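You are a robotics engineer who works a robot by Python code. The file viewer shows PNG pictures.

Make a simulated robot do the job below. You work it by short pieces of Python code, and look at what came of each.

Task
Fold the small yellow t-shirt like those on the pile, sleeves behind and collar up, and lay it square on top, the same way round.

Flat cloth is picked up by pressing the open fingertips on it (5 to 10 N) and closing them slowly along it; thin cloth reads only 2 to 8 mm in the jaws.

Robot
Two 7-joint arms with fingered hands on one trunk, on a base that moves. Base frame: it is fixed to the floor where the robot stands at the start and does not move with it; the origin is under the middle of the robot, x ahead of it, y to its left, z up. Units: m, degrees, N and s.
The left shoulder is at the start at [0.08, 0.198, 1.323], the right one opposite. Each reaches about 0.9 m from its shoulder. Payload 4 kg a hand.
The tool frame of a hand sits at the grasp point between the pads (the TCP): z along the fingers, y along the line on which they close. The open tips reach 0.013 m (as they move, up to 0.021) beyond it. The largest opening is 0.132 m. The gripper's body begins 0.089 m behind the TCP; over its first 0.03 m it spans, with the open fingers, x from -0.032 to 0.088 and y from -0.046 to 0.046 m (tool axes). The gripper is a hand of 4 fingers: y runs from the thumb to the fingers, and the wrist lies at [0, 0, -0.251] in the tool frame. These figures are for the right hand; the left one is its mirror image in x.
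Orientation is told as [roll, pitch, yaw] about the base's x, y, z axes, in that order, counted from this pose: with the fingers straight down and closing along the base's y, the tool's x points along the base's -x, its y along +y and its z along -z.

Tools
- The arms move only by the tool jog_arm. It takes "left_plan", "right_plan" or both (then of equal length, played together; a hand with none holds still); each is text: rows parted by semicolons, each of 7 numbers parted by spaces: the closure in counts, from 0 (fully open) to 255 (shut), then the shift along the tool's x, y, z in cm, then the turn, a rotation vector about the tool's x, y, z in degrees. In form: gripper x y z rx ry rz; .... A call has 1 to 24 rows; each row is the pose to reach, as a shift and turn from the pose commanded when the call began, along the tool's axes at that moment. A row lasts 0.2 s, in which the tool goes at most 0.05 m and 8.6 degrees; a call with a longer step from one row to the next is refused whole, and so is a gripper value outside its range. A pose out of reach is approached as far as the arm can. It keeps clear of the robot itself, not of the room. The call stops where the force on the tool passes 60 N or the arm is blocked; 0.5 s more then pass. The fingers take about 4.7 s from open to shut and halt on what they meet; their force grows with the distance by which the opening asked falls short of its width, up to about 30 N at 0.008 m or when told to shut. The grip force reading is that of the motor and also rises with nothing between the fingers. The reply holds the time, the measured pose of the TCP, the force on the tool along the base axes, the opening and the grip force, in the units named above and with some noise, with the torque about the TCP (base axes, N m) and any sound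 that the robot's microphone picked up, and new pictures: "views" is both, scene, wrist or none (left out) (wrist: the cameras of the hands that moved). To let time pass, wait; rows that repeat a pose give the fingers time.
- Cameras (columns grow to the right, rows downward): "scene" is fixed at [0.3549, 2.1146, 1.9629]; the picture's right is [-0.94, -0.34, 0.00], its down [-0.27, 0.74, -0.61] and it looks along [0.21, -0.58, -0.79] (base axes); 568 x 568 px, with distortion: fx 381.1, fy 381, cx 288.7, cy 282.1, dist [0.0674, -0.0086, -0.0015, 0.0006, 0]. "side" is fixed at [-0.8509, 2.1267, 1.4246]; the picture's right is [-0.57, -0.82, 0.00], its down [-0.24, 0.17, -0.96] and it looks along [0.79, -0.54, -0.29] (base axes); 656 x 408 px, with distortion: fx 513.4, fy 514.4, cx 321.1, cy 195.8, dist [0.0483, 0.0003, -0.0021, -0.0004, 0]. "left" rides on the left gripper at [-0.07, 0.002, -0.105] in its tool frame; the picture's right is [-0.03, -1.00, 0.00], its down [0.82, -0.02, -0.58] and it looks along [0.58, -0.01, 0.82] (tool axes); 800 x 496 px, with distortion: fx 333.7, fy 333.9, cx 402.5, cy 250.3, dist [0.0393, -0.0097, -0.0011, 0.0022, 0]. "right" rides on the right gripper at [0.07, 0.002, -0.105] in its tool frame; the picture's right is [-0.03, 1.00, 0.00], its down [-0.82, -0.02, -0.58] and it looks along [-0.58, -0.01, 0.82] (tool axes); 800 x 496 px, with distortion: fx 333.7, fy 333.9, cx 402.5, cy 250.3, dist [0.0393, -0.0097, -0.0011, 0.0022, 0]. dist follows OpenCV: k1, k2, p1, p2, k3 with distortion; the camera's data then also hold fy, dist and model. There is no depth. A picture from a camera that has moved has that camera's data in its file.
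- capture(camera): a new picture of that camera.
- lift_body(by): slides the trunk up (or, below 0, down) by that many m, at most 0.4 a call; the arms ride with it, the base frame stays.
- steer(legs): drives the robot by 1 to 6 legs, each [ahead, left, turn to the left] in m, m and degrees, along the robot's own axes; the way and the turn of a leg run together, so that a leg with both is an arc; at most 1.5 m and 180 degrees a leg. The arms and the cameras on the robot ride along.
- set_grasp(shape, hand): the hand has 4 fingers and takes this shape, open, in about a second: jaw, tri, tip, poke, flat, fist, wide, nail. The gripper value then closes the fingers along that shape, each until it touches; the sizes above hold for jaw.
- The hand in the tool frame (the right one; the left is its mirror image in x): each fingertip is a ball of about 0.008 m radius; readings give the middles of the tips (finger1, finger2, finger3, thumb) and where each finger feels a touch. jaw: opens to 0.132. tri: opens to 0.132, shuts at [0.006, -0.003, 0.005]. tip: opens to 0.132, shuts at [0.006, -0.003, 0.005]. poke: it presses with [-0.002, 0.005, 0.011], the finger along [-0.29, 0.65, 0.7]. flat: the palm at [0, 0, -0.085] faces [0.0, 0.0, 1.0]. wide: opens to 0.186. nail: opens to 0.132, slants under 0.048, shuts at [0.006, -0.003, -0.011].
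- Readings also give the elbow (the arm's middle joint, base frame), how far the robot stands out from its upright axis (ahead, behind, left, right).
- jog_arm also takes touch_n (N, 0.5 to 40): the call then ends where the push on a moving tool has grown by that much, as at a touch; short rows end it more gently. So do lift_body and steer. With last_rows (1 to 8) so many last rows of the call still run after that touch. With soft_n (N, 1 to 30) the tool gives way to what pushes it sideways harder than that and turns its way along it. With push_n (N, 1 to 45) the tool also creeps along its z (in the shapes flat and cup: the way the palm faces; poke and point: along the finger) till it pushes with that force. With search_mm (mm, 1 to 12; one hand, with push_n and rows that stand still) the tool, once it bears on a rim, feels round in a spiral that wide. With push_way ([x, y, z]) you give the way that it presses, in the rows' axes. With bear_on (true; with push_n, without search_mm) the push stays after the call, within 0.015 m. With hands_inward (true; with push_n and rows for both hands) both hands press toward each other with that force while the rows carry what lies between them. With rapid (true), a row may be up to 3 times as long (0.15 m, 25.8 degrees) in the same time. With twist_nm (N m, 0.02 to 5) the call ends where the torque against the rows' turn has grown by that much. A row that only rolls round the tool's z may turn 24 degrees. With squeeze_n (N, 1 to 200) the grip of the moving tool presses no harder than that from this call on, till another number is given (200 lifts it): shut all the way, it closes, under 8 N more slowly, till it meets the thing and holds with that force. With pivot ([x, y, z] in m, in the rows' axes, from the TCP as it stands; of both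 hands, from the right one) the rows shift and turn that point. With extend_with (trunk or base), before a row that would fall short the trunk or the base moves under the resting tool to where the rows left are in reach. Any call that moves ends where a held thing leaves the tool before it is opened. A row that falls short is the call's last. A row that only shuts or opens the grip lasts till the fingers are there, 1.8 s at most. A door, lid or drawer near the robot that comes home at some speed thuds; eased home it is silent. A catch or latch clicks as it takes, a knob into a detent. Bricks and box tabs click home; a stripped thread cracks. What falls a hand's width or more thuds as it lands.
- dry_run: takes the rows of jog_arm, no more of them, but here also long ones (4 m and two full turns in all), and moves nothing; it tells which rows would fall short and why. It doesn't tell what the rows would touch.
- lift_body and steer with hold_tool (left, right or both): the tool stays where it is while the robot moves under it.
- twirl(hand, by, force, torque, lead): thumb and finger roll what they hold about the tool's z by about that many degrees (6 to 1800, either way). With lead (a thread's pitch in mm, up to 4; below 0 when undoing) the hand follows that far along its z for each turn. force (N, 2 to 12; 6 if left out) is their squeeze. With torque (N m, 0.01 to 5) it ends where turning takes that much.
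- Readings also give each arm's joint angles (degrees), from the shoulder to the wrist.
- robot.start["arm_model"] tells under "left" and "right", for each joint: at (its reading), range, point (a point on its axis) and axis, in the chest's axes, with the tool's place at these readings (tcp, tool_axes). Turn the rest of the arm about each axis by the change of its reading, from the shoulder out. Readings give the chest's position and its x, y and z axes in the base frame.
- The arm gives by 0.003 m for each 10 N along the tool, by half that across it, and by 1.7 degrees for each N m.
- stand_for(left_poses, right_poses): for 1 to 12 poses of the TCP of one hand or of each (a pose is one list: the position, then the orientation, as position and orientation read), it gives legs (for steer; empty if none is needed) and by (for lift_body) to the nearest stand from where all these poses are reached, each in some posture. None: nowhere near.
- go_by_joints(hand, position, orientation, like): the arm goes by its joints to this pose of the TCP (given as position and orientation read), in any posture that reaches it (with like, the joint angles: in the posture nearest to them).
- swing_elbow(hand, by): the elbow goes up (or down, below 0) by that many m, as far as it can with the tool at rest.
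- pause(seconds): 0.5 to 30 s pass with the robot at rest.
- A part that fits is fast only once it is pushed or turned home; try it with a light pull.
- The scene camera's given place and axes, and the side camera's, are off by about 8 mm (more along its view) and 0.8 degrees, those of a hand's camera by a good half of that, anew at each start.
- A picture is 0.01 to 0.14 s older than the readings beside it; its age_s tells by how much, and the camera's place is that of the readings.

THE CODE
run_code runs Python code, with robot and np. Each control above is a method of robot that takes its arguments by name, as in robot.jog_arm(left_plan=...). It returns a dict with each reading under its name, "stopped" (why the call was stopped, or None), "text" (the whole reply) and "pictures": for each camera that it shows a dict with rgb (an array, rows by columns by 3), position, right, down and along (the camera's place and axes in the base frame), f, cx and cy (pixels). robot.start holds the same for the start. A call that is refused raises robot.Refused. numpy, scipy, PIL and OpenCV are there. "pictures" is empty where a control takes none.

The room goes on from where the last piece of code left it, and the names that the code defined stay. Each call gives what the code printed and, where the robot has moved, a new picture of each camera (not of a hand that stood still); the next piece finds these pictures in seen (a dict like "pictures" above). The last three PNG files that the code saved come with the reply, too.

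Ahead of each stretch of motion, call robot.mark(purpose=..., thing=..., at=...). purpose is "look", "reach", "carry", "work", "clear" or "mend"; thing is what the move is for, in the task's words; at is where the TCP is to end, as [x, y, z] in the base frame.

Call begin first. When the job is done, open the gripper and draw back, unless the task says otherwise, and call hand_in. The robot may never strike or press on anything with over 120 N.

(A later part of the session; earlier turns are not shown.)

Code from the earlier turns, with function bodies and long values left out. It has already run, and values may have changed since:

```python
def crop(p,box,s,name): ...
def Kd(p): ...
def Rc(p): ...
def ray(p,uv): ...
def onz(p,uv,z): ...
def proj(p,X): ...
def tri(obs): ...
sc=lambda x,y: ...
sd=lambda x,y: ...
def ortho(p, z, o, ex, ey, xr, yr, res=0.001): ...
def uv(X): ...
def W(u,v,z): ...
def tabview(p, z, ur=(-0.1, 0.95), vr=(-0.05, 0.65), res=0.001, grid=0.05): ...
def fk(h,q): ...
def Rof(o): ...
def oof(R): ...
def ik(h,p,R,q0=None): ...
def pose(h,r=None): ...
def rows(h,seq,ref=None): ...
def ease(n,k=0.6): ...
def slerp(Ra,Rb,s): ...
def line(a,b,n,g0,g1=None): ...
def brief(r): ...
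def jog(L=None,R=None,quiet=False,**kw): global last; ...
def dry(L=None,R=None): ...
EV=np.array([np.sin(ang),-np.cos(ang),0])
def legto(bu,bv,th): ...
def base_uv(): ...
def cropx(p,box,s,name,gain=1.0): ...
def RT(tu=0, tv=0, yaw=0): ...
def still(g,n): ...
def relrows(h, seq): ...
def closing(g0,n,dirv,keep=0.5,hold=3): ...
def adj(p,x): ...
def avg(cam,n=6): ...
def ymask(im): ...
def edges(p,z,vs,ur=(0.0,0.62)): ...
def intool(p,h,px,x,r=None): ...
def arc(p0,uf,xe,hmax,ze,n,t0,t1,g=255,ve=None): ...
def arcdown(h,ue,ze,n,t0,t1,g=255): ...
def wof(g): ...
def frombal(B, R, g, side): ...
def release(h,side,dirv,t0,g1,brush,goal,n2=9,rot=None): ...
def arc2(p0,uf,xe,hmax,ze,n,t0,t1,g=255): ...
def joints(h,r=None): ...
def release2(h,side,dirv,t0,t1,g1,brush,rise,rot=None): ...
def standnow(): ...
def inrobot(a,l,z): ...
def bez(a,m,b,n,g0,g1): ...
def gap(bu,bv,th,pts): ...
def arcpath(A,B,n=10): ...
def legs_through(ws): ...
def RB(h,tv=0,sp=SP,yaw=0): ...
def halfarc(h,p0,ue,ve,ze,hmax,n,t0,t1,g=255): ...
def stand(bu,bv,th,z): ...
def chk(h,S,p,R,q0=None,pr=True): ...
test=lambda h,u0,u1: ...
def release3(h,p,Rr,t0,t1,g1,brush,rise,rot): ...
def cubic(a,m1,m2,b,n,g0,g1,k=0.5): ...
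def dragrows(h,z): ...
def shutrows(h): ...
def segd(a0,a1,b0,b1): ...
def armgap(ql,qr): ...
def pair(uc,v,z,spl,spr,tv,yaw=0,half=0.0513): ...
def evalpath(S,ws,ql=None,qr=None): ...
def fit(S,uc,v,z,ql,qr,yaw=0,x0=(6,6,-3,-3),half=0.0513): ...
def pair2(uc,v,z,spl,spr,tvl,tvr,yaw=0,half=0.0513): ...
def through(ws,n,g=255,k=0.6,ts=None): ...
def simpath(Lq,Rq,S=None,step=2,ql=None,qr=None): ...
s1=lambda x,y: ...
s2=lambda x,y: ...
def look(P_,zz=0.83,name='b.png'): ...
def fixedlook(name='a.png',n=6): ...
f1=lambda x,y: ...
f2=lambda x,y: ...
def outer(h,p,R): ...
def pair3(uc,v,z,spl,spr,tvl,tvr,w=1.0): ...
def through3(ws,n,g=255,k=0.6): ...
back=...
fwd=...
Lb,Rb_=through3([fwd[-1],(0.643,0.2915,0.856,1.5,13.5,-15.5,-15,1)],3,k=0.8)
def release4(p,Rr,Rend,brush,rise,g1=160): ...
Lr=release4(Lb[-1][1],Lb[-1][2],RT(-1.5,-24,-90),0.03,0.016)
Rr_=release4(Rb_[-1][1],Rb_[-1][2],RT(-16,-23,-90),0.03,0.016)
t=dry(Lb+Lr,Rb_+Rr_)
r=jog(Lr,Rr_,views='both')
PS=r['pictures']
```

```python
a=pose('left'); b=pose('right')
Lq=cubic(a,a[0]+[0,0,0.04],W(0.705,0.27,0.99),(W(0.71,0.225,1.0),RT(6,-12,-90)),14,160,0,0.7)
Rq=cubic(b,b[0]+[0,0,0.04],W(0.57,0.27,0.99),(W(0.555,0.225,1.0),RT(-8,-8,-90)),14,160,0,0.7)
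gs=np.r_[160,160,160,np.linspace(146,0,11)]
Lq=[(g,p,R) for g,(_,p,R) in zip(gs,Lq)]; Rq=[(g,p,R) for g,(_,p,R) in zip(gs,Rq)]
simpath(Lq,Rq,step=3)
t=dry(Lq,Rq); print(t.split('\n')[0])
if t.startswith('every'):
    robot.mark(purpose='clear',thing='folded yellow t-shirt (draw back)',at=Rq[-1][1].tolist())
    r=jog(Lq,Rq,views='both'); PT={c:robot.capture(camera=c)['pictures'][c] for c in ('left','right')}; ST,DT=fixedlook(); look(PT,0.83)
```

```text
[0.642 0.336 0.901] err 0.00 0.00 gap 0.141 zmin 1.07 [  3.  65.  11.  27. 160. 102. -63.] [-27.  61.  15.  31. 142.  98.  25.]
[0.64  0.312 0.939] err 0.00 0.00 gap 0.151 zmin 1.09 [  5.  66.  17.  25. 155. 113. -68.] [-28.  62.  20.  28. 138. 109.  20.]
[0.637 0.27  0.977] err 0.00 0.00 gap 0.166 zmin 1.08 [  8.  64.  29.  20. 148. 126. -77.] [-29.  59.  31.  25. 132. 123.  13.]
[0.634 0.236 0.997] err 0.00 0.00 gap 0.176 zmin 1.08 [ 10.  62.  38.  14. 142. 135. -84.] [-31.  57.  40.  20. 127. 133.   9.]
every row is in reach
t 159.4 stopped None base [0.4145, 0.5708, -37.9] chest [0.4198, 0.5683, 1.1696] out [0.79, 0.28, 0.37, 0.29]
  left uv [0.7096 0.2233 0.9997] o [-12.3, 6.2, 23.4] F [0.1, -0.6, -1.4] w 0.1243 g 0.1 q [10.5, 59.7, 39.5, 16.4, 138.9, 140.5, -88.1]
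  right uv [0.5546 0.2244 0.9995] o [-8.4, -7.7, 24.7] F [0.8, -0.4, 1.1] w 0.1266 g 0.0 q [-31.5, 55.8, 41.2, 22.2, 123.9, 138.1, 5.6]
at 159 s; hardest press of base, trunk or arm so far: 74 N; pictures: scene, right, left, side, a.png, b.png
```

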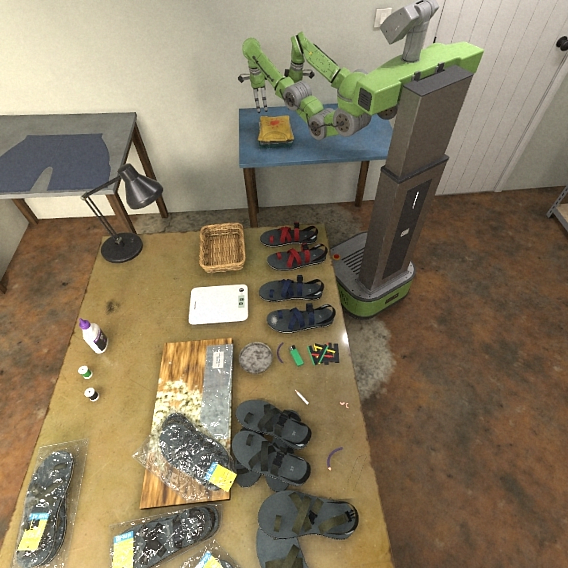

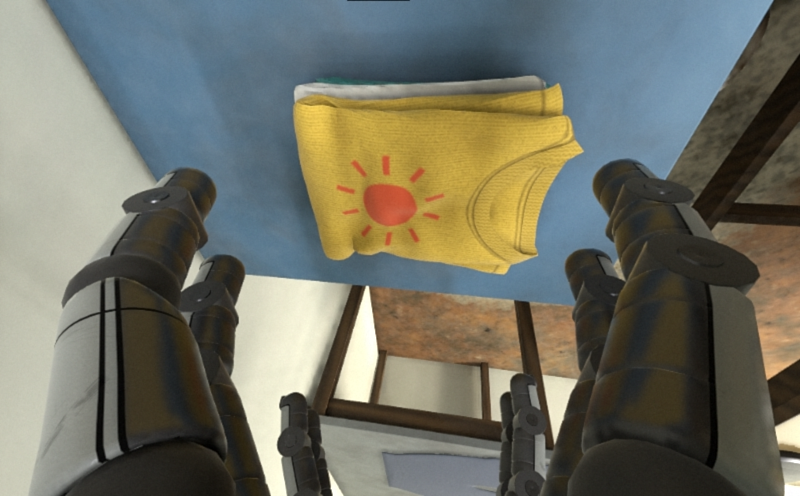

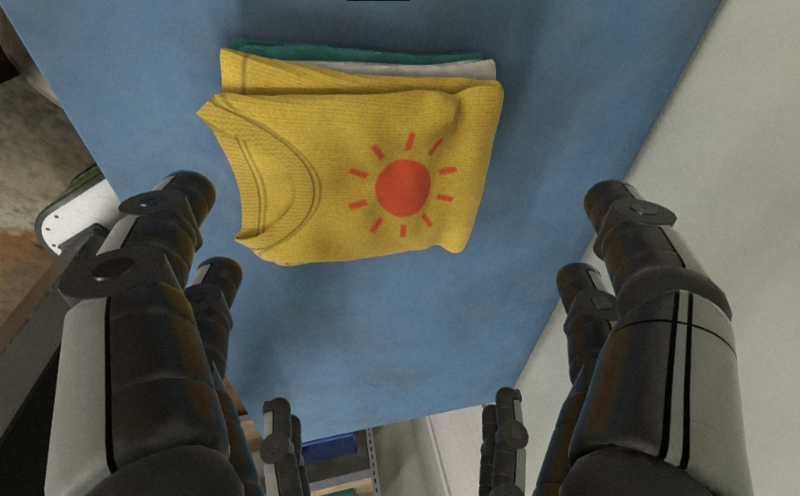

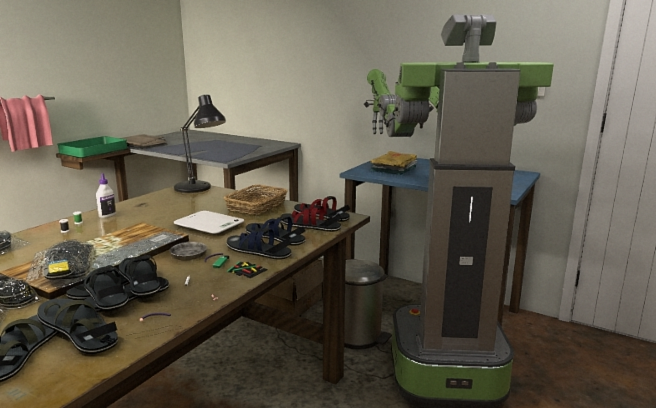

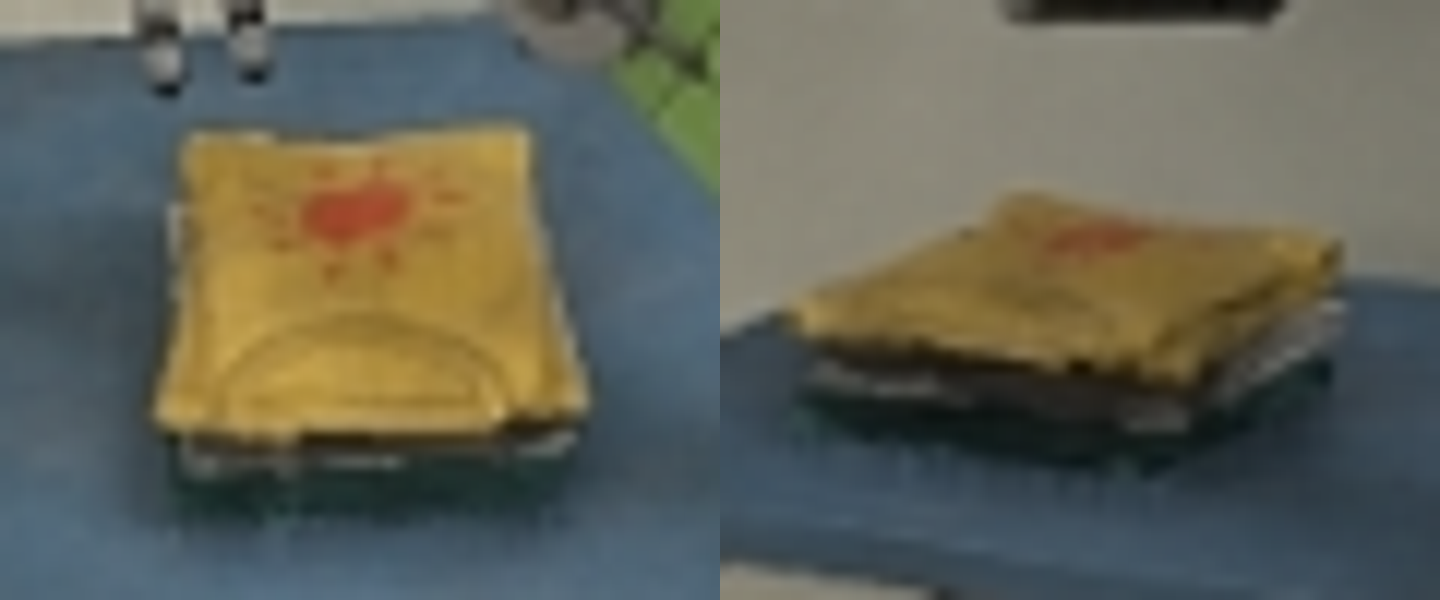

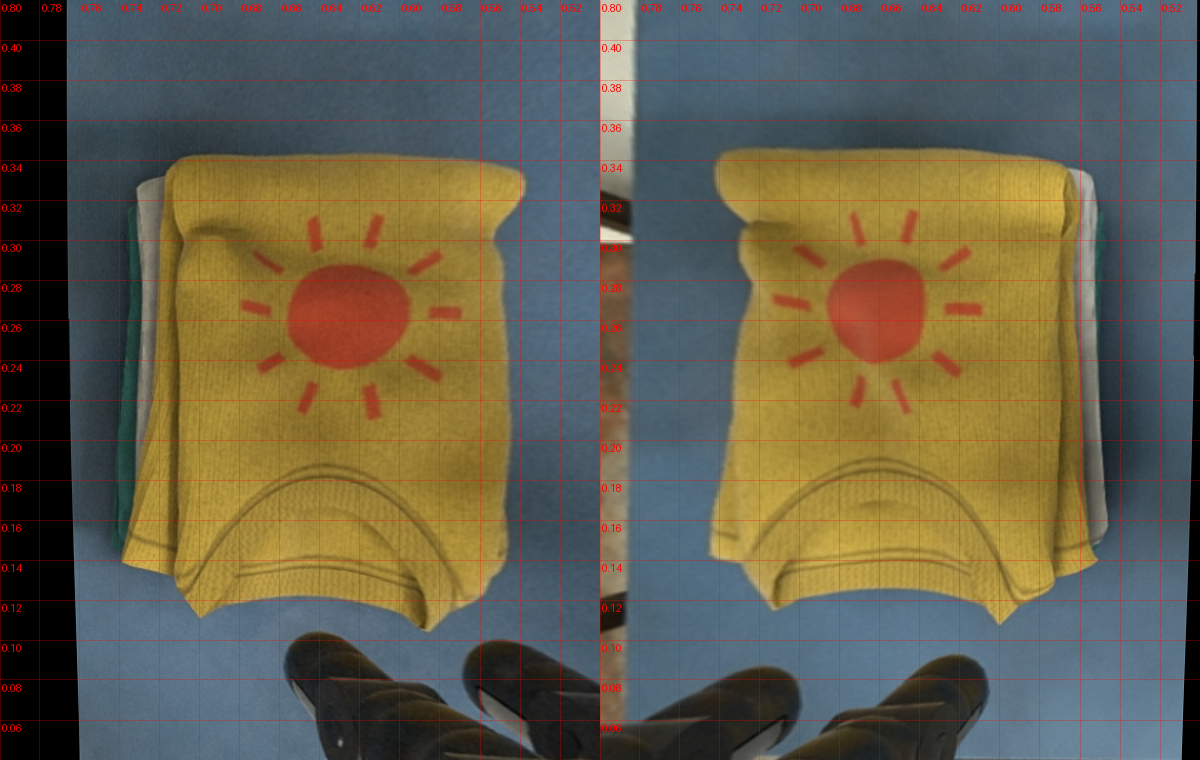

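```python
for n,a,b in [('neck+u',(196,113),(538,254)),('neck-u',(235,238),(584,151)),('hem+u',(221,48),(503,274)),('collar apex',(321,181),(467,212)),('sun',(403,188),(390,205)),('ray far+u',(440,139),(358,243)),('ray far-u',(431,228),(352,161)),('ray near -u',(372,233),(424,170)),('far corner +u',(502,88),(331,260)),('far corner -u',(459,252),(303,106))]:
    X,e=tri([(PT['left'],a),(PT['right'],b)]); print(n,uv(X),e)
# dense heights by plane sweep on the print/edges
import scipy.ndimage as ndi
zs=np.arange(0.815,0.875,0.002); cost=[]
for z in zs:
    A=np.array(tabview(PT['left'],z,(0.54,0.75),(0.1,0.36),0.001,0)).astype(float).mean(2); B=np.array(tabview(PT['right'],z,(0.54,0.75),(0.1,0.36),0.001,0)).astype(float).mean(2)
    B=np.roll(B,(2,2),(0,1))
    f=lambda I:(lambda D:D/np.sqrt(ndi.gaussian_filter(D*D,6)+1))(ndi.gaussian_filter(I,0.8)-ndi.gaussian_filter(I,5))
    cost.append(ndi.gaussian_filter(f(A)*f(B),8))
cost=np.array(cost); H=zs[cost.argmax(0)]; C=cost.max(0)
print(np.where(C>0.45,H,np.nan)[20:250:20,30:200:20].round(3))
cropx(PT['left'],(180,20,520,280),3,'a.png'); cropx(PT['right'],(275,55,605,290),3,'b.png')
```

```text
neck+u [0.7036 0.1166 0.8398] [0.0017, 0.0017]
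neck-u [0.596  0.1099 0.8395] [0.0011, 0.0011]
hem+u [0.7402 0.1428 0.8352] [0.002, 0.002]
collar apex [0.6512 0.1906 0.8481] [0.0008, 0.0008]
sun [0.6429 0.2576 0.8549] [0.0013, 0.0013]
ray far+u [0.6852 0.2873 0.8598] [0.0047, 0.0047]
ray far-u [0.5998 0.2851 0.8588] [0.0011, 0.0011]
ray near -u [0.6036 0.2284 0.8617] [0.0004, 0.0004]
far corner +u [0.7187 0.3268 0.8545] [0.0002, 0.0002]
far corner -u [0.5606 0.319  0.8539] [0.0003, 0.0003]
[[  nan 0.841 0.835 0.839 0.837 0.837 0.837 0.841   nan]
 [  nan   nan   nan 0.863 0.871   nan   nan 0.851   nan]
 [  nan 0.853 0.849 0.851 0.831 0.853   nan   nan   nan]
 [  nan   nan 0.849 0.851 0.851 0.855 0.855   nan   nan]
 [  nan   nan 0.851 0.851   nan 0.859 0.859   nan   nan]
 [  nan   nan 0.853 0.849   nan 0.857 0.857   nan   nan]
 [0.847   nan   nan 0.847   nan   nan   nan   nan   nan]
 [0.849   nan   nan   nan   nan   nan   nan   nan 0.849]
 [  nan   nan 0.851 0.851 0.843 0.843   nan   nan 0.849]
 [  nan 0.851   nan   nan   nan   nan 0.845   nan   nan]
 [  nan   nan 0.849 0.851   nan   nan   nan 0.847   nan]
 [  nan   nan 0.847   nan 0.821 0.829   nan   nan   nan]]
at 159 s; hardest press of base, trunk or arm so far: 74 N; pictures: a.png, b.png
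```

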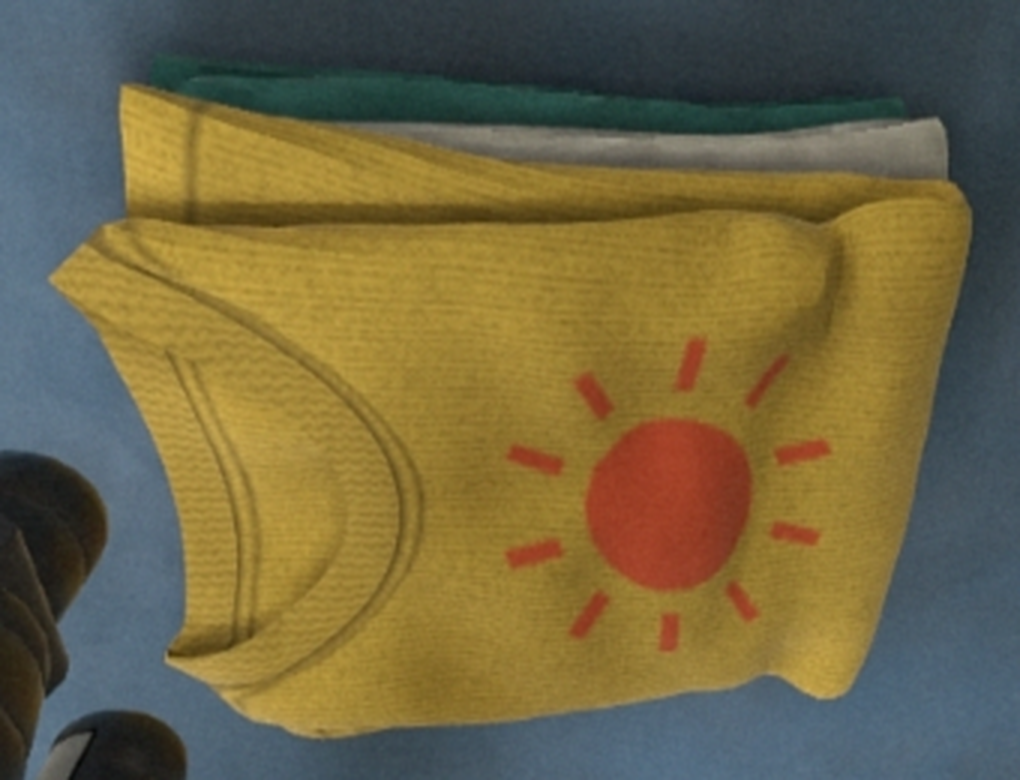

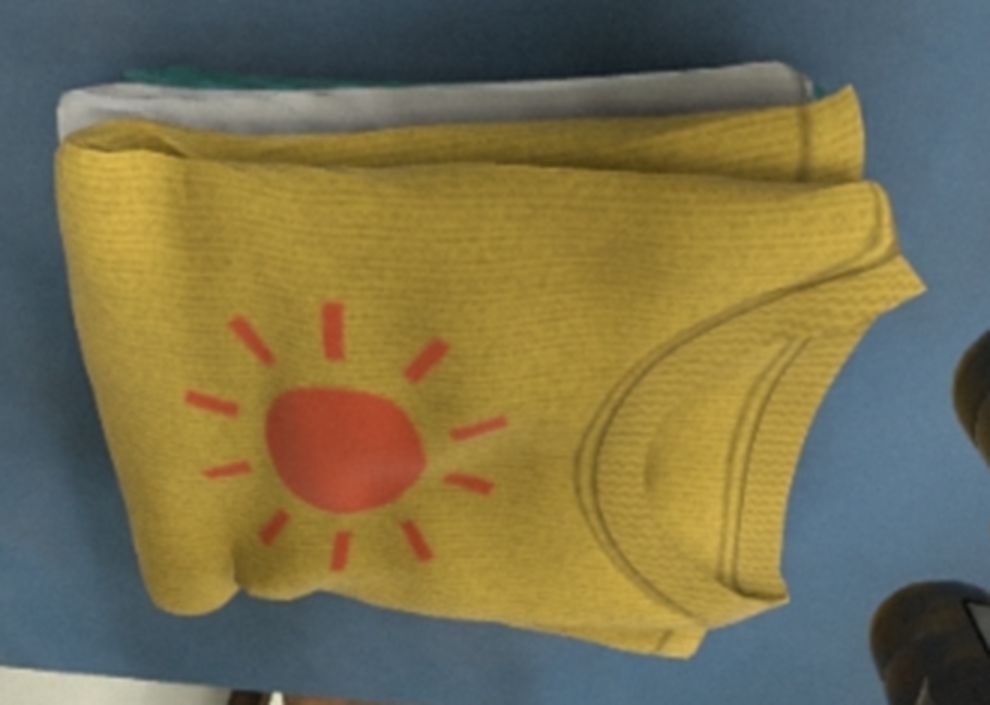

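```python
from PIL import Image
import numpy as np
ims={}
for c in ['scene','side','left','right']:
    r=robot.capture(camera=c)
    ims[c]=r['pictures'][c]
print(r['text'][:1500])
Image.fromarray(ims['left']['rgb']).save('/tmp/fin_left.png')
Image.fromarray(ims['right']['rgb']).save('/tmp/fin_right.png')
a=Image.fromarray(ims['scene']['rgb']).resize((1136,1136),Image.LANCZOS)
b=Image.fromarray(ims['side']['rgb']).resize((1312,816),Image.LANCZOS)
m=Image.new('RGB',(1312,1136+816)); m.paste(a,(0,0)); m.paste(b,(0,1136)); m.save('/tmp/fin_fixed.png')
```

```text
taken
at 159 s; hardest press of base, trunk or arm so far: 74 N; pictures: fin_left.png, fin_right.png, fin_fixed.png
```

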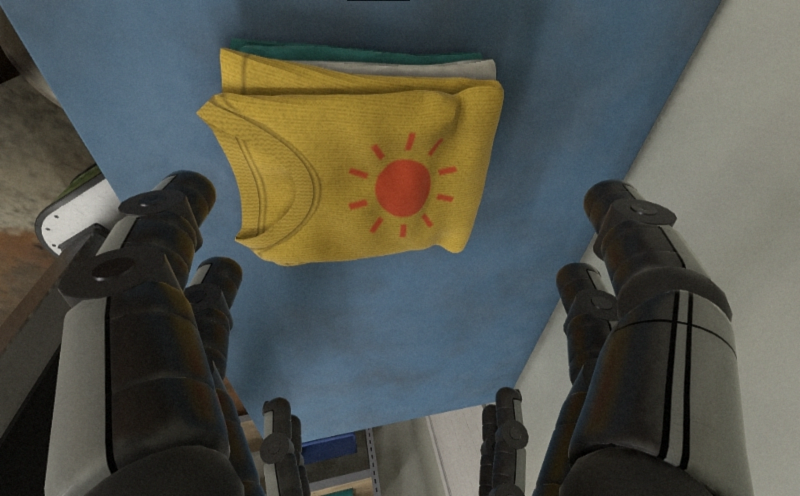

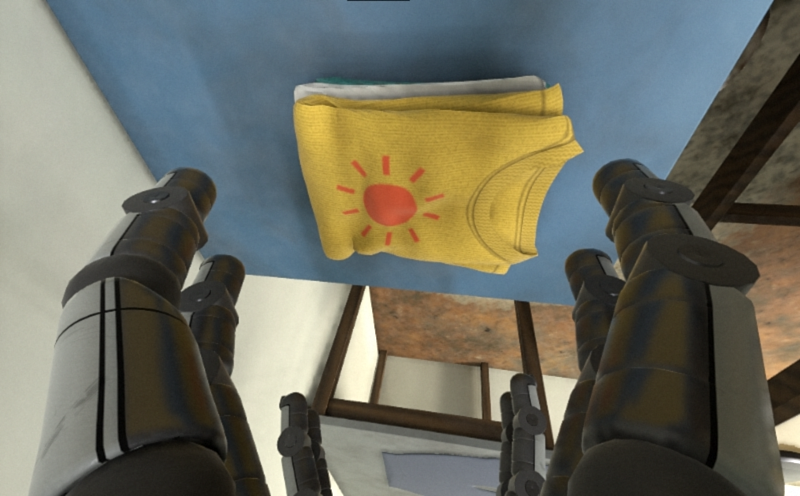

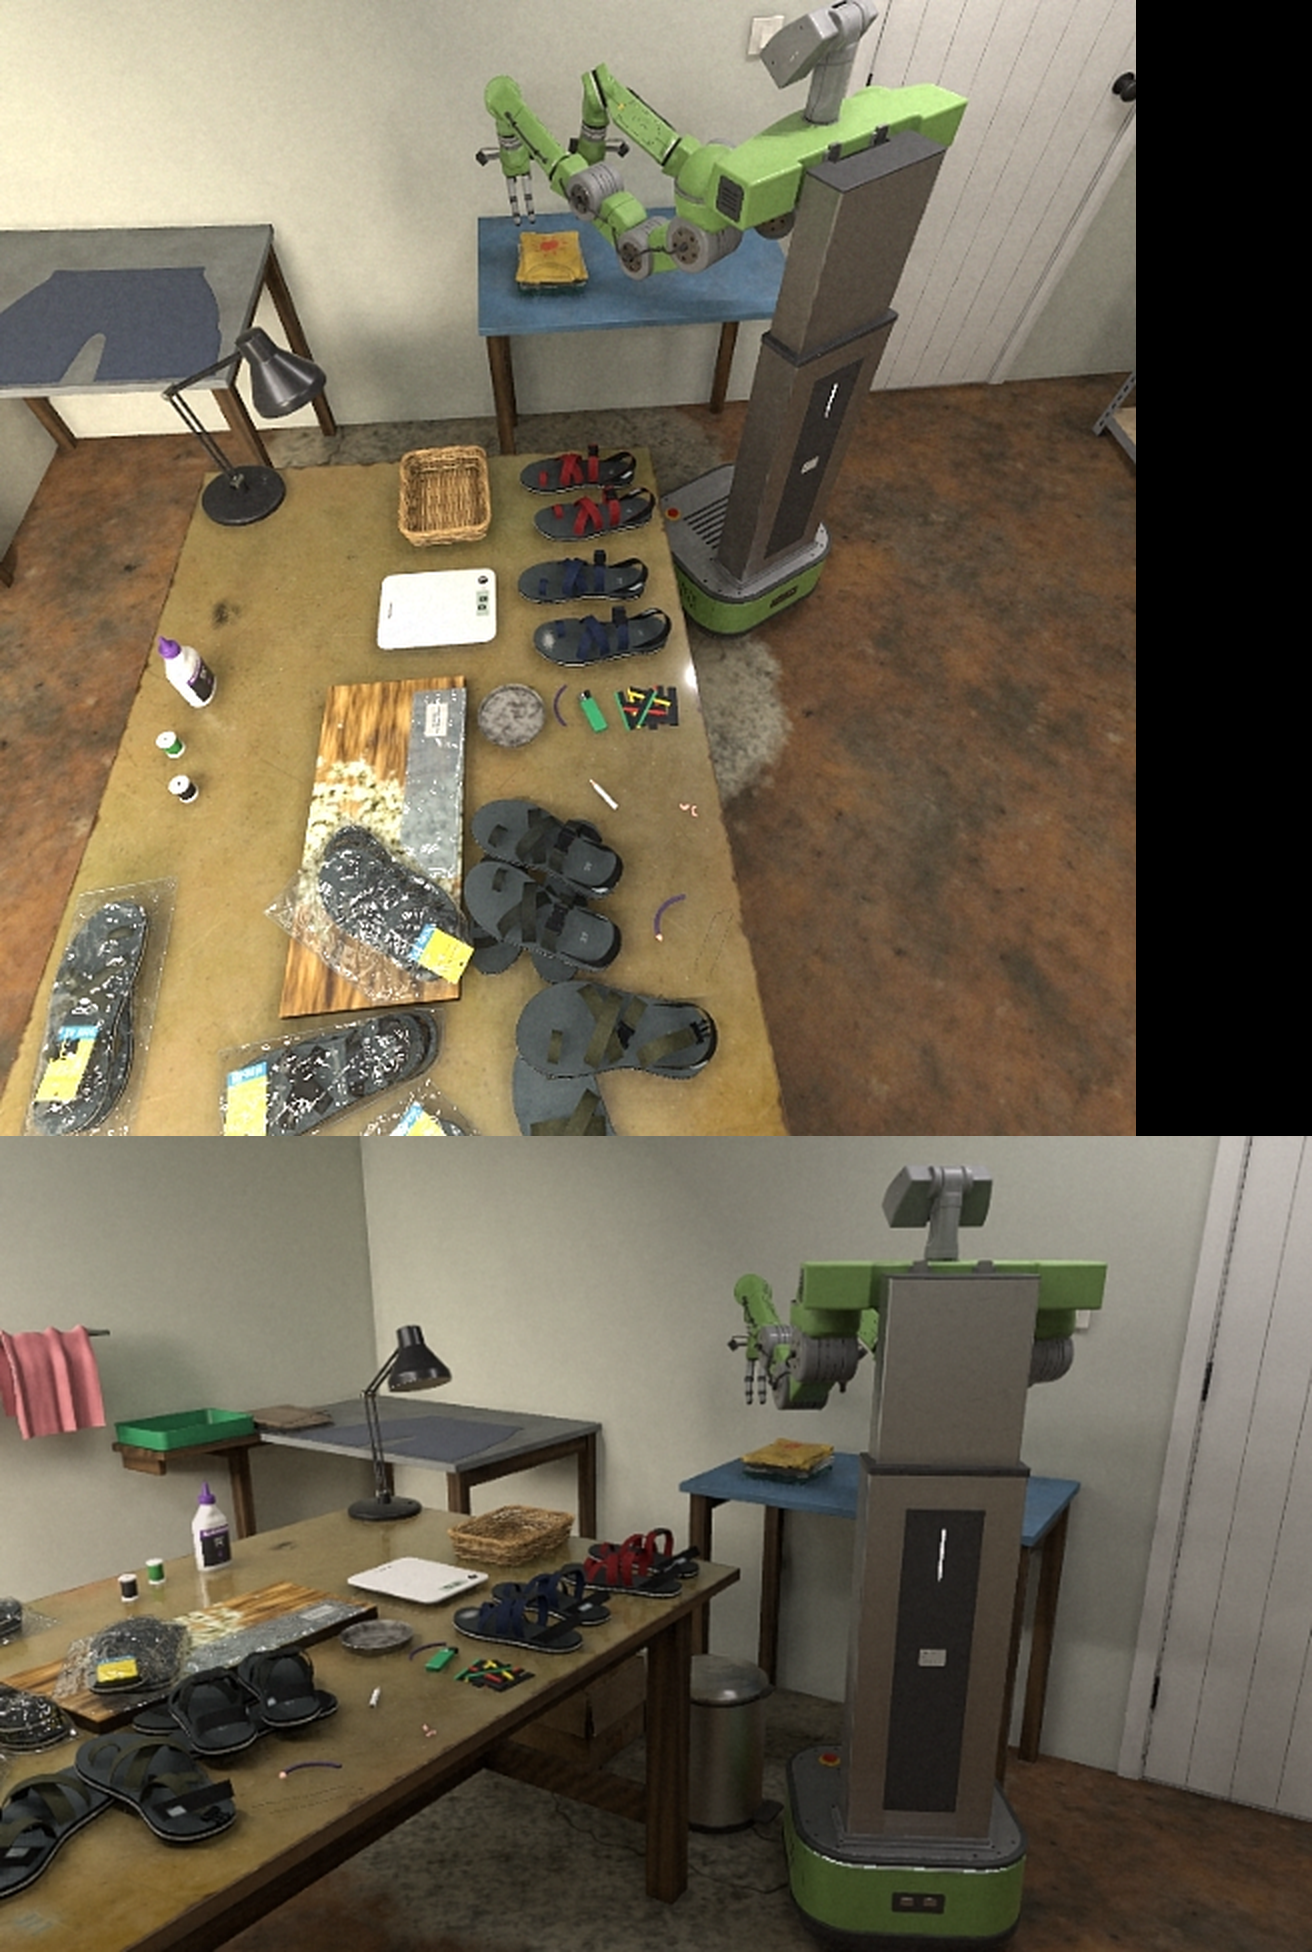

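Request:
hand_in()

```text
Handed in.
```

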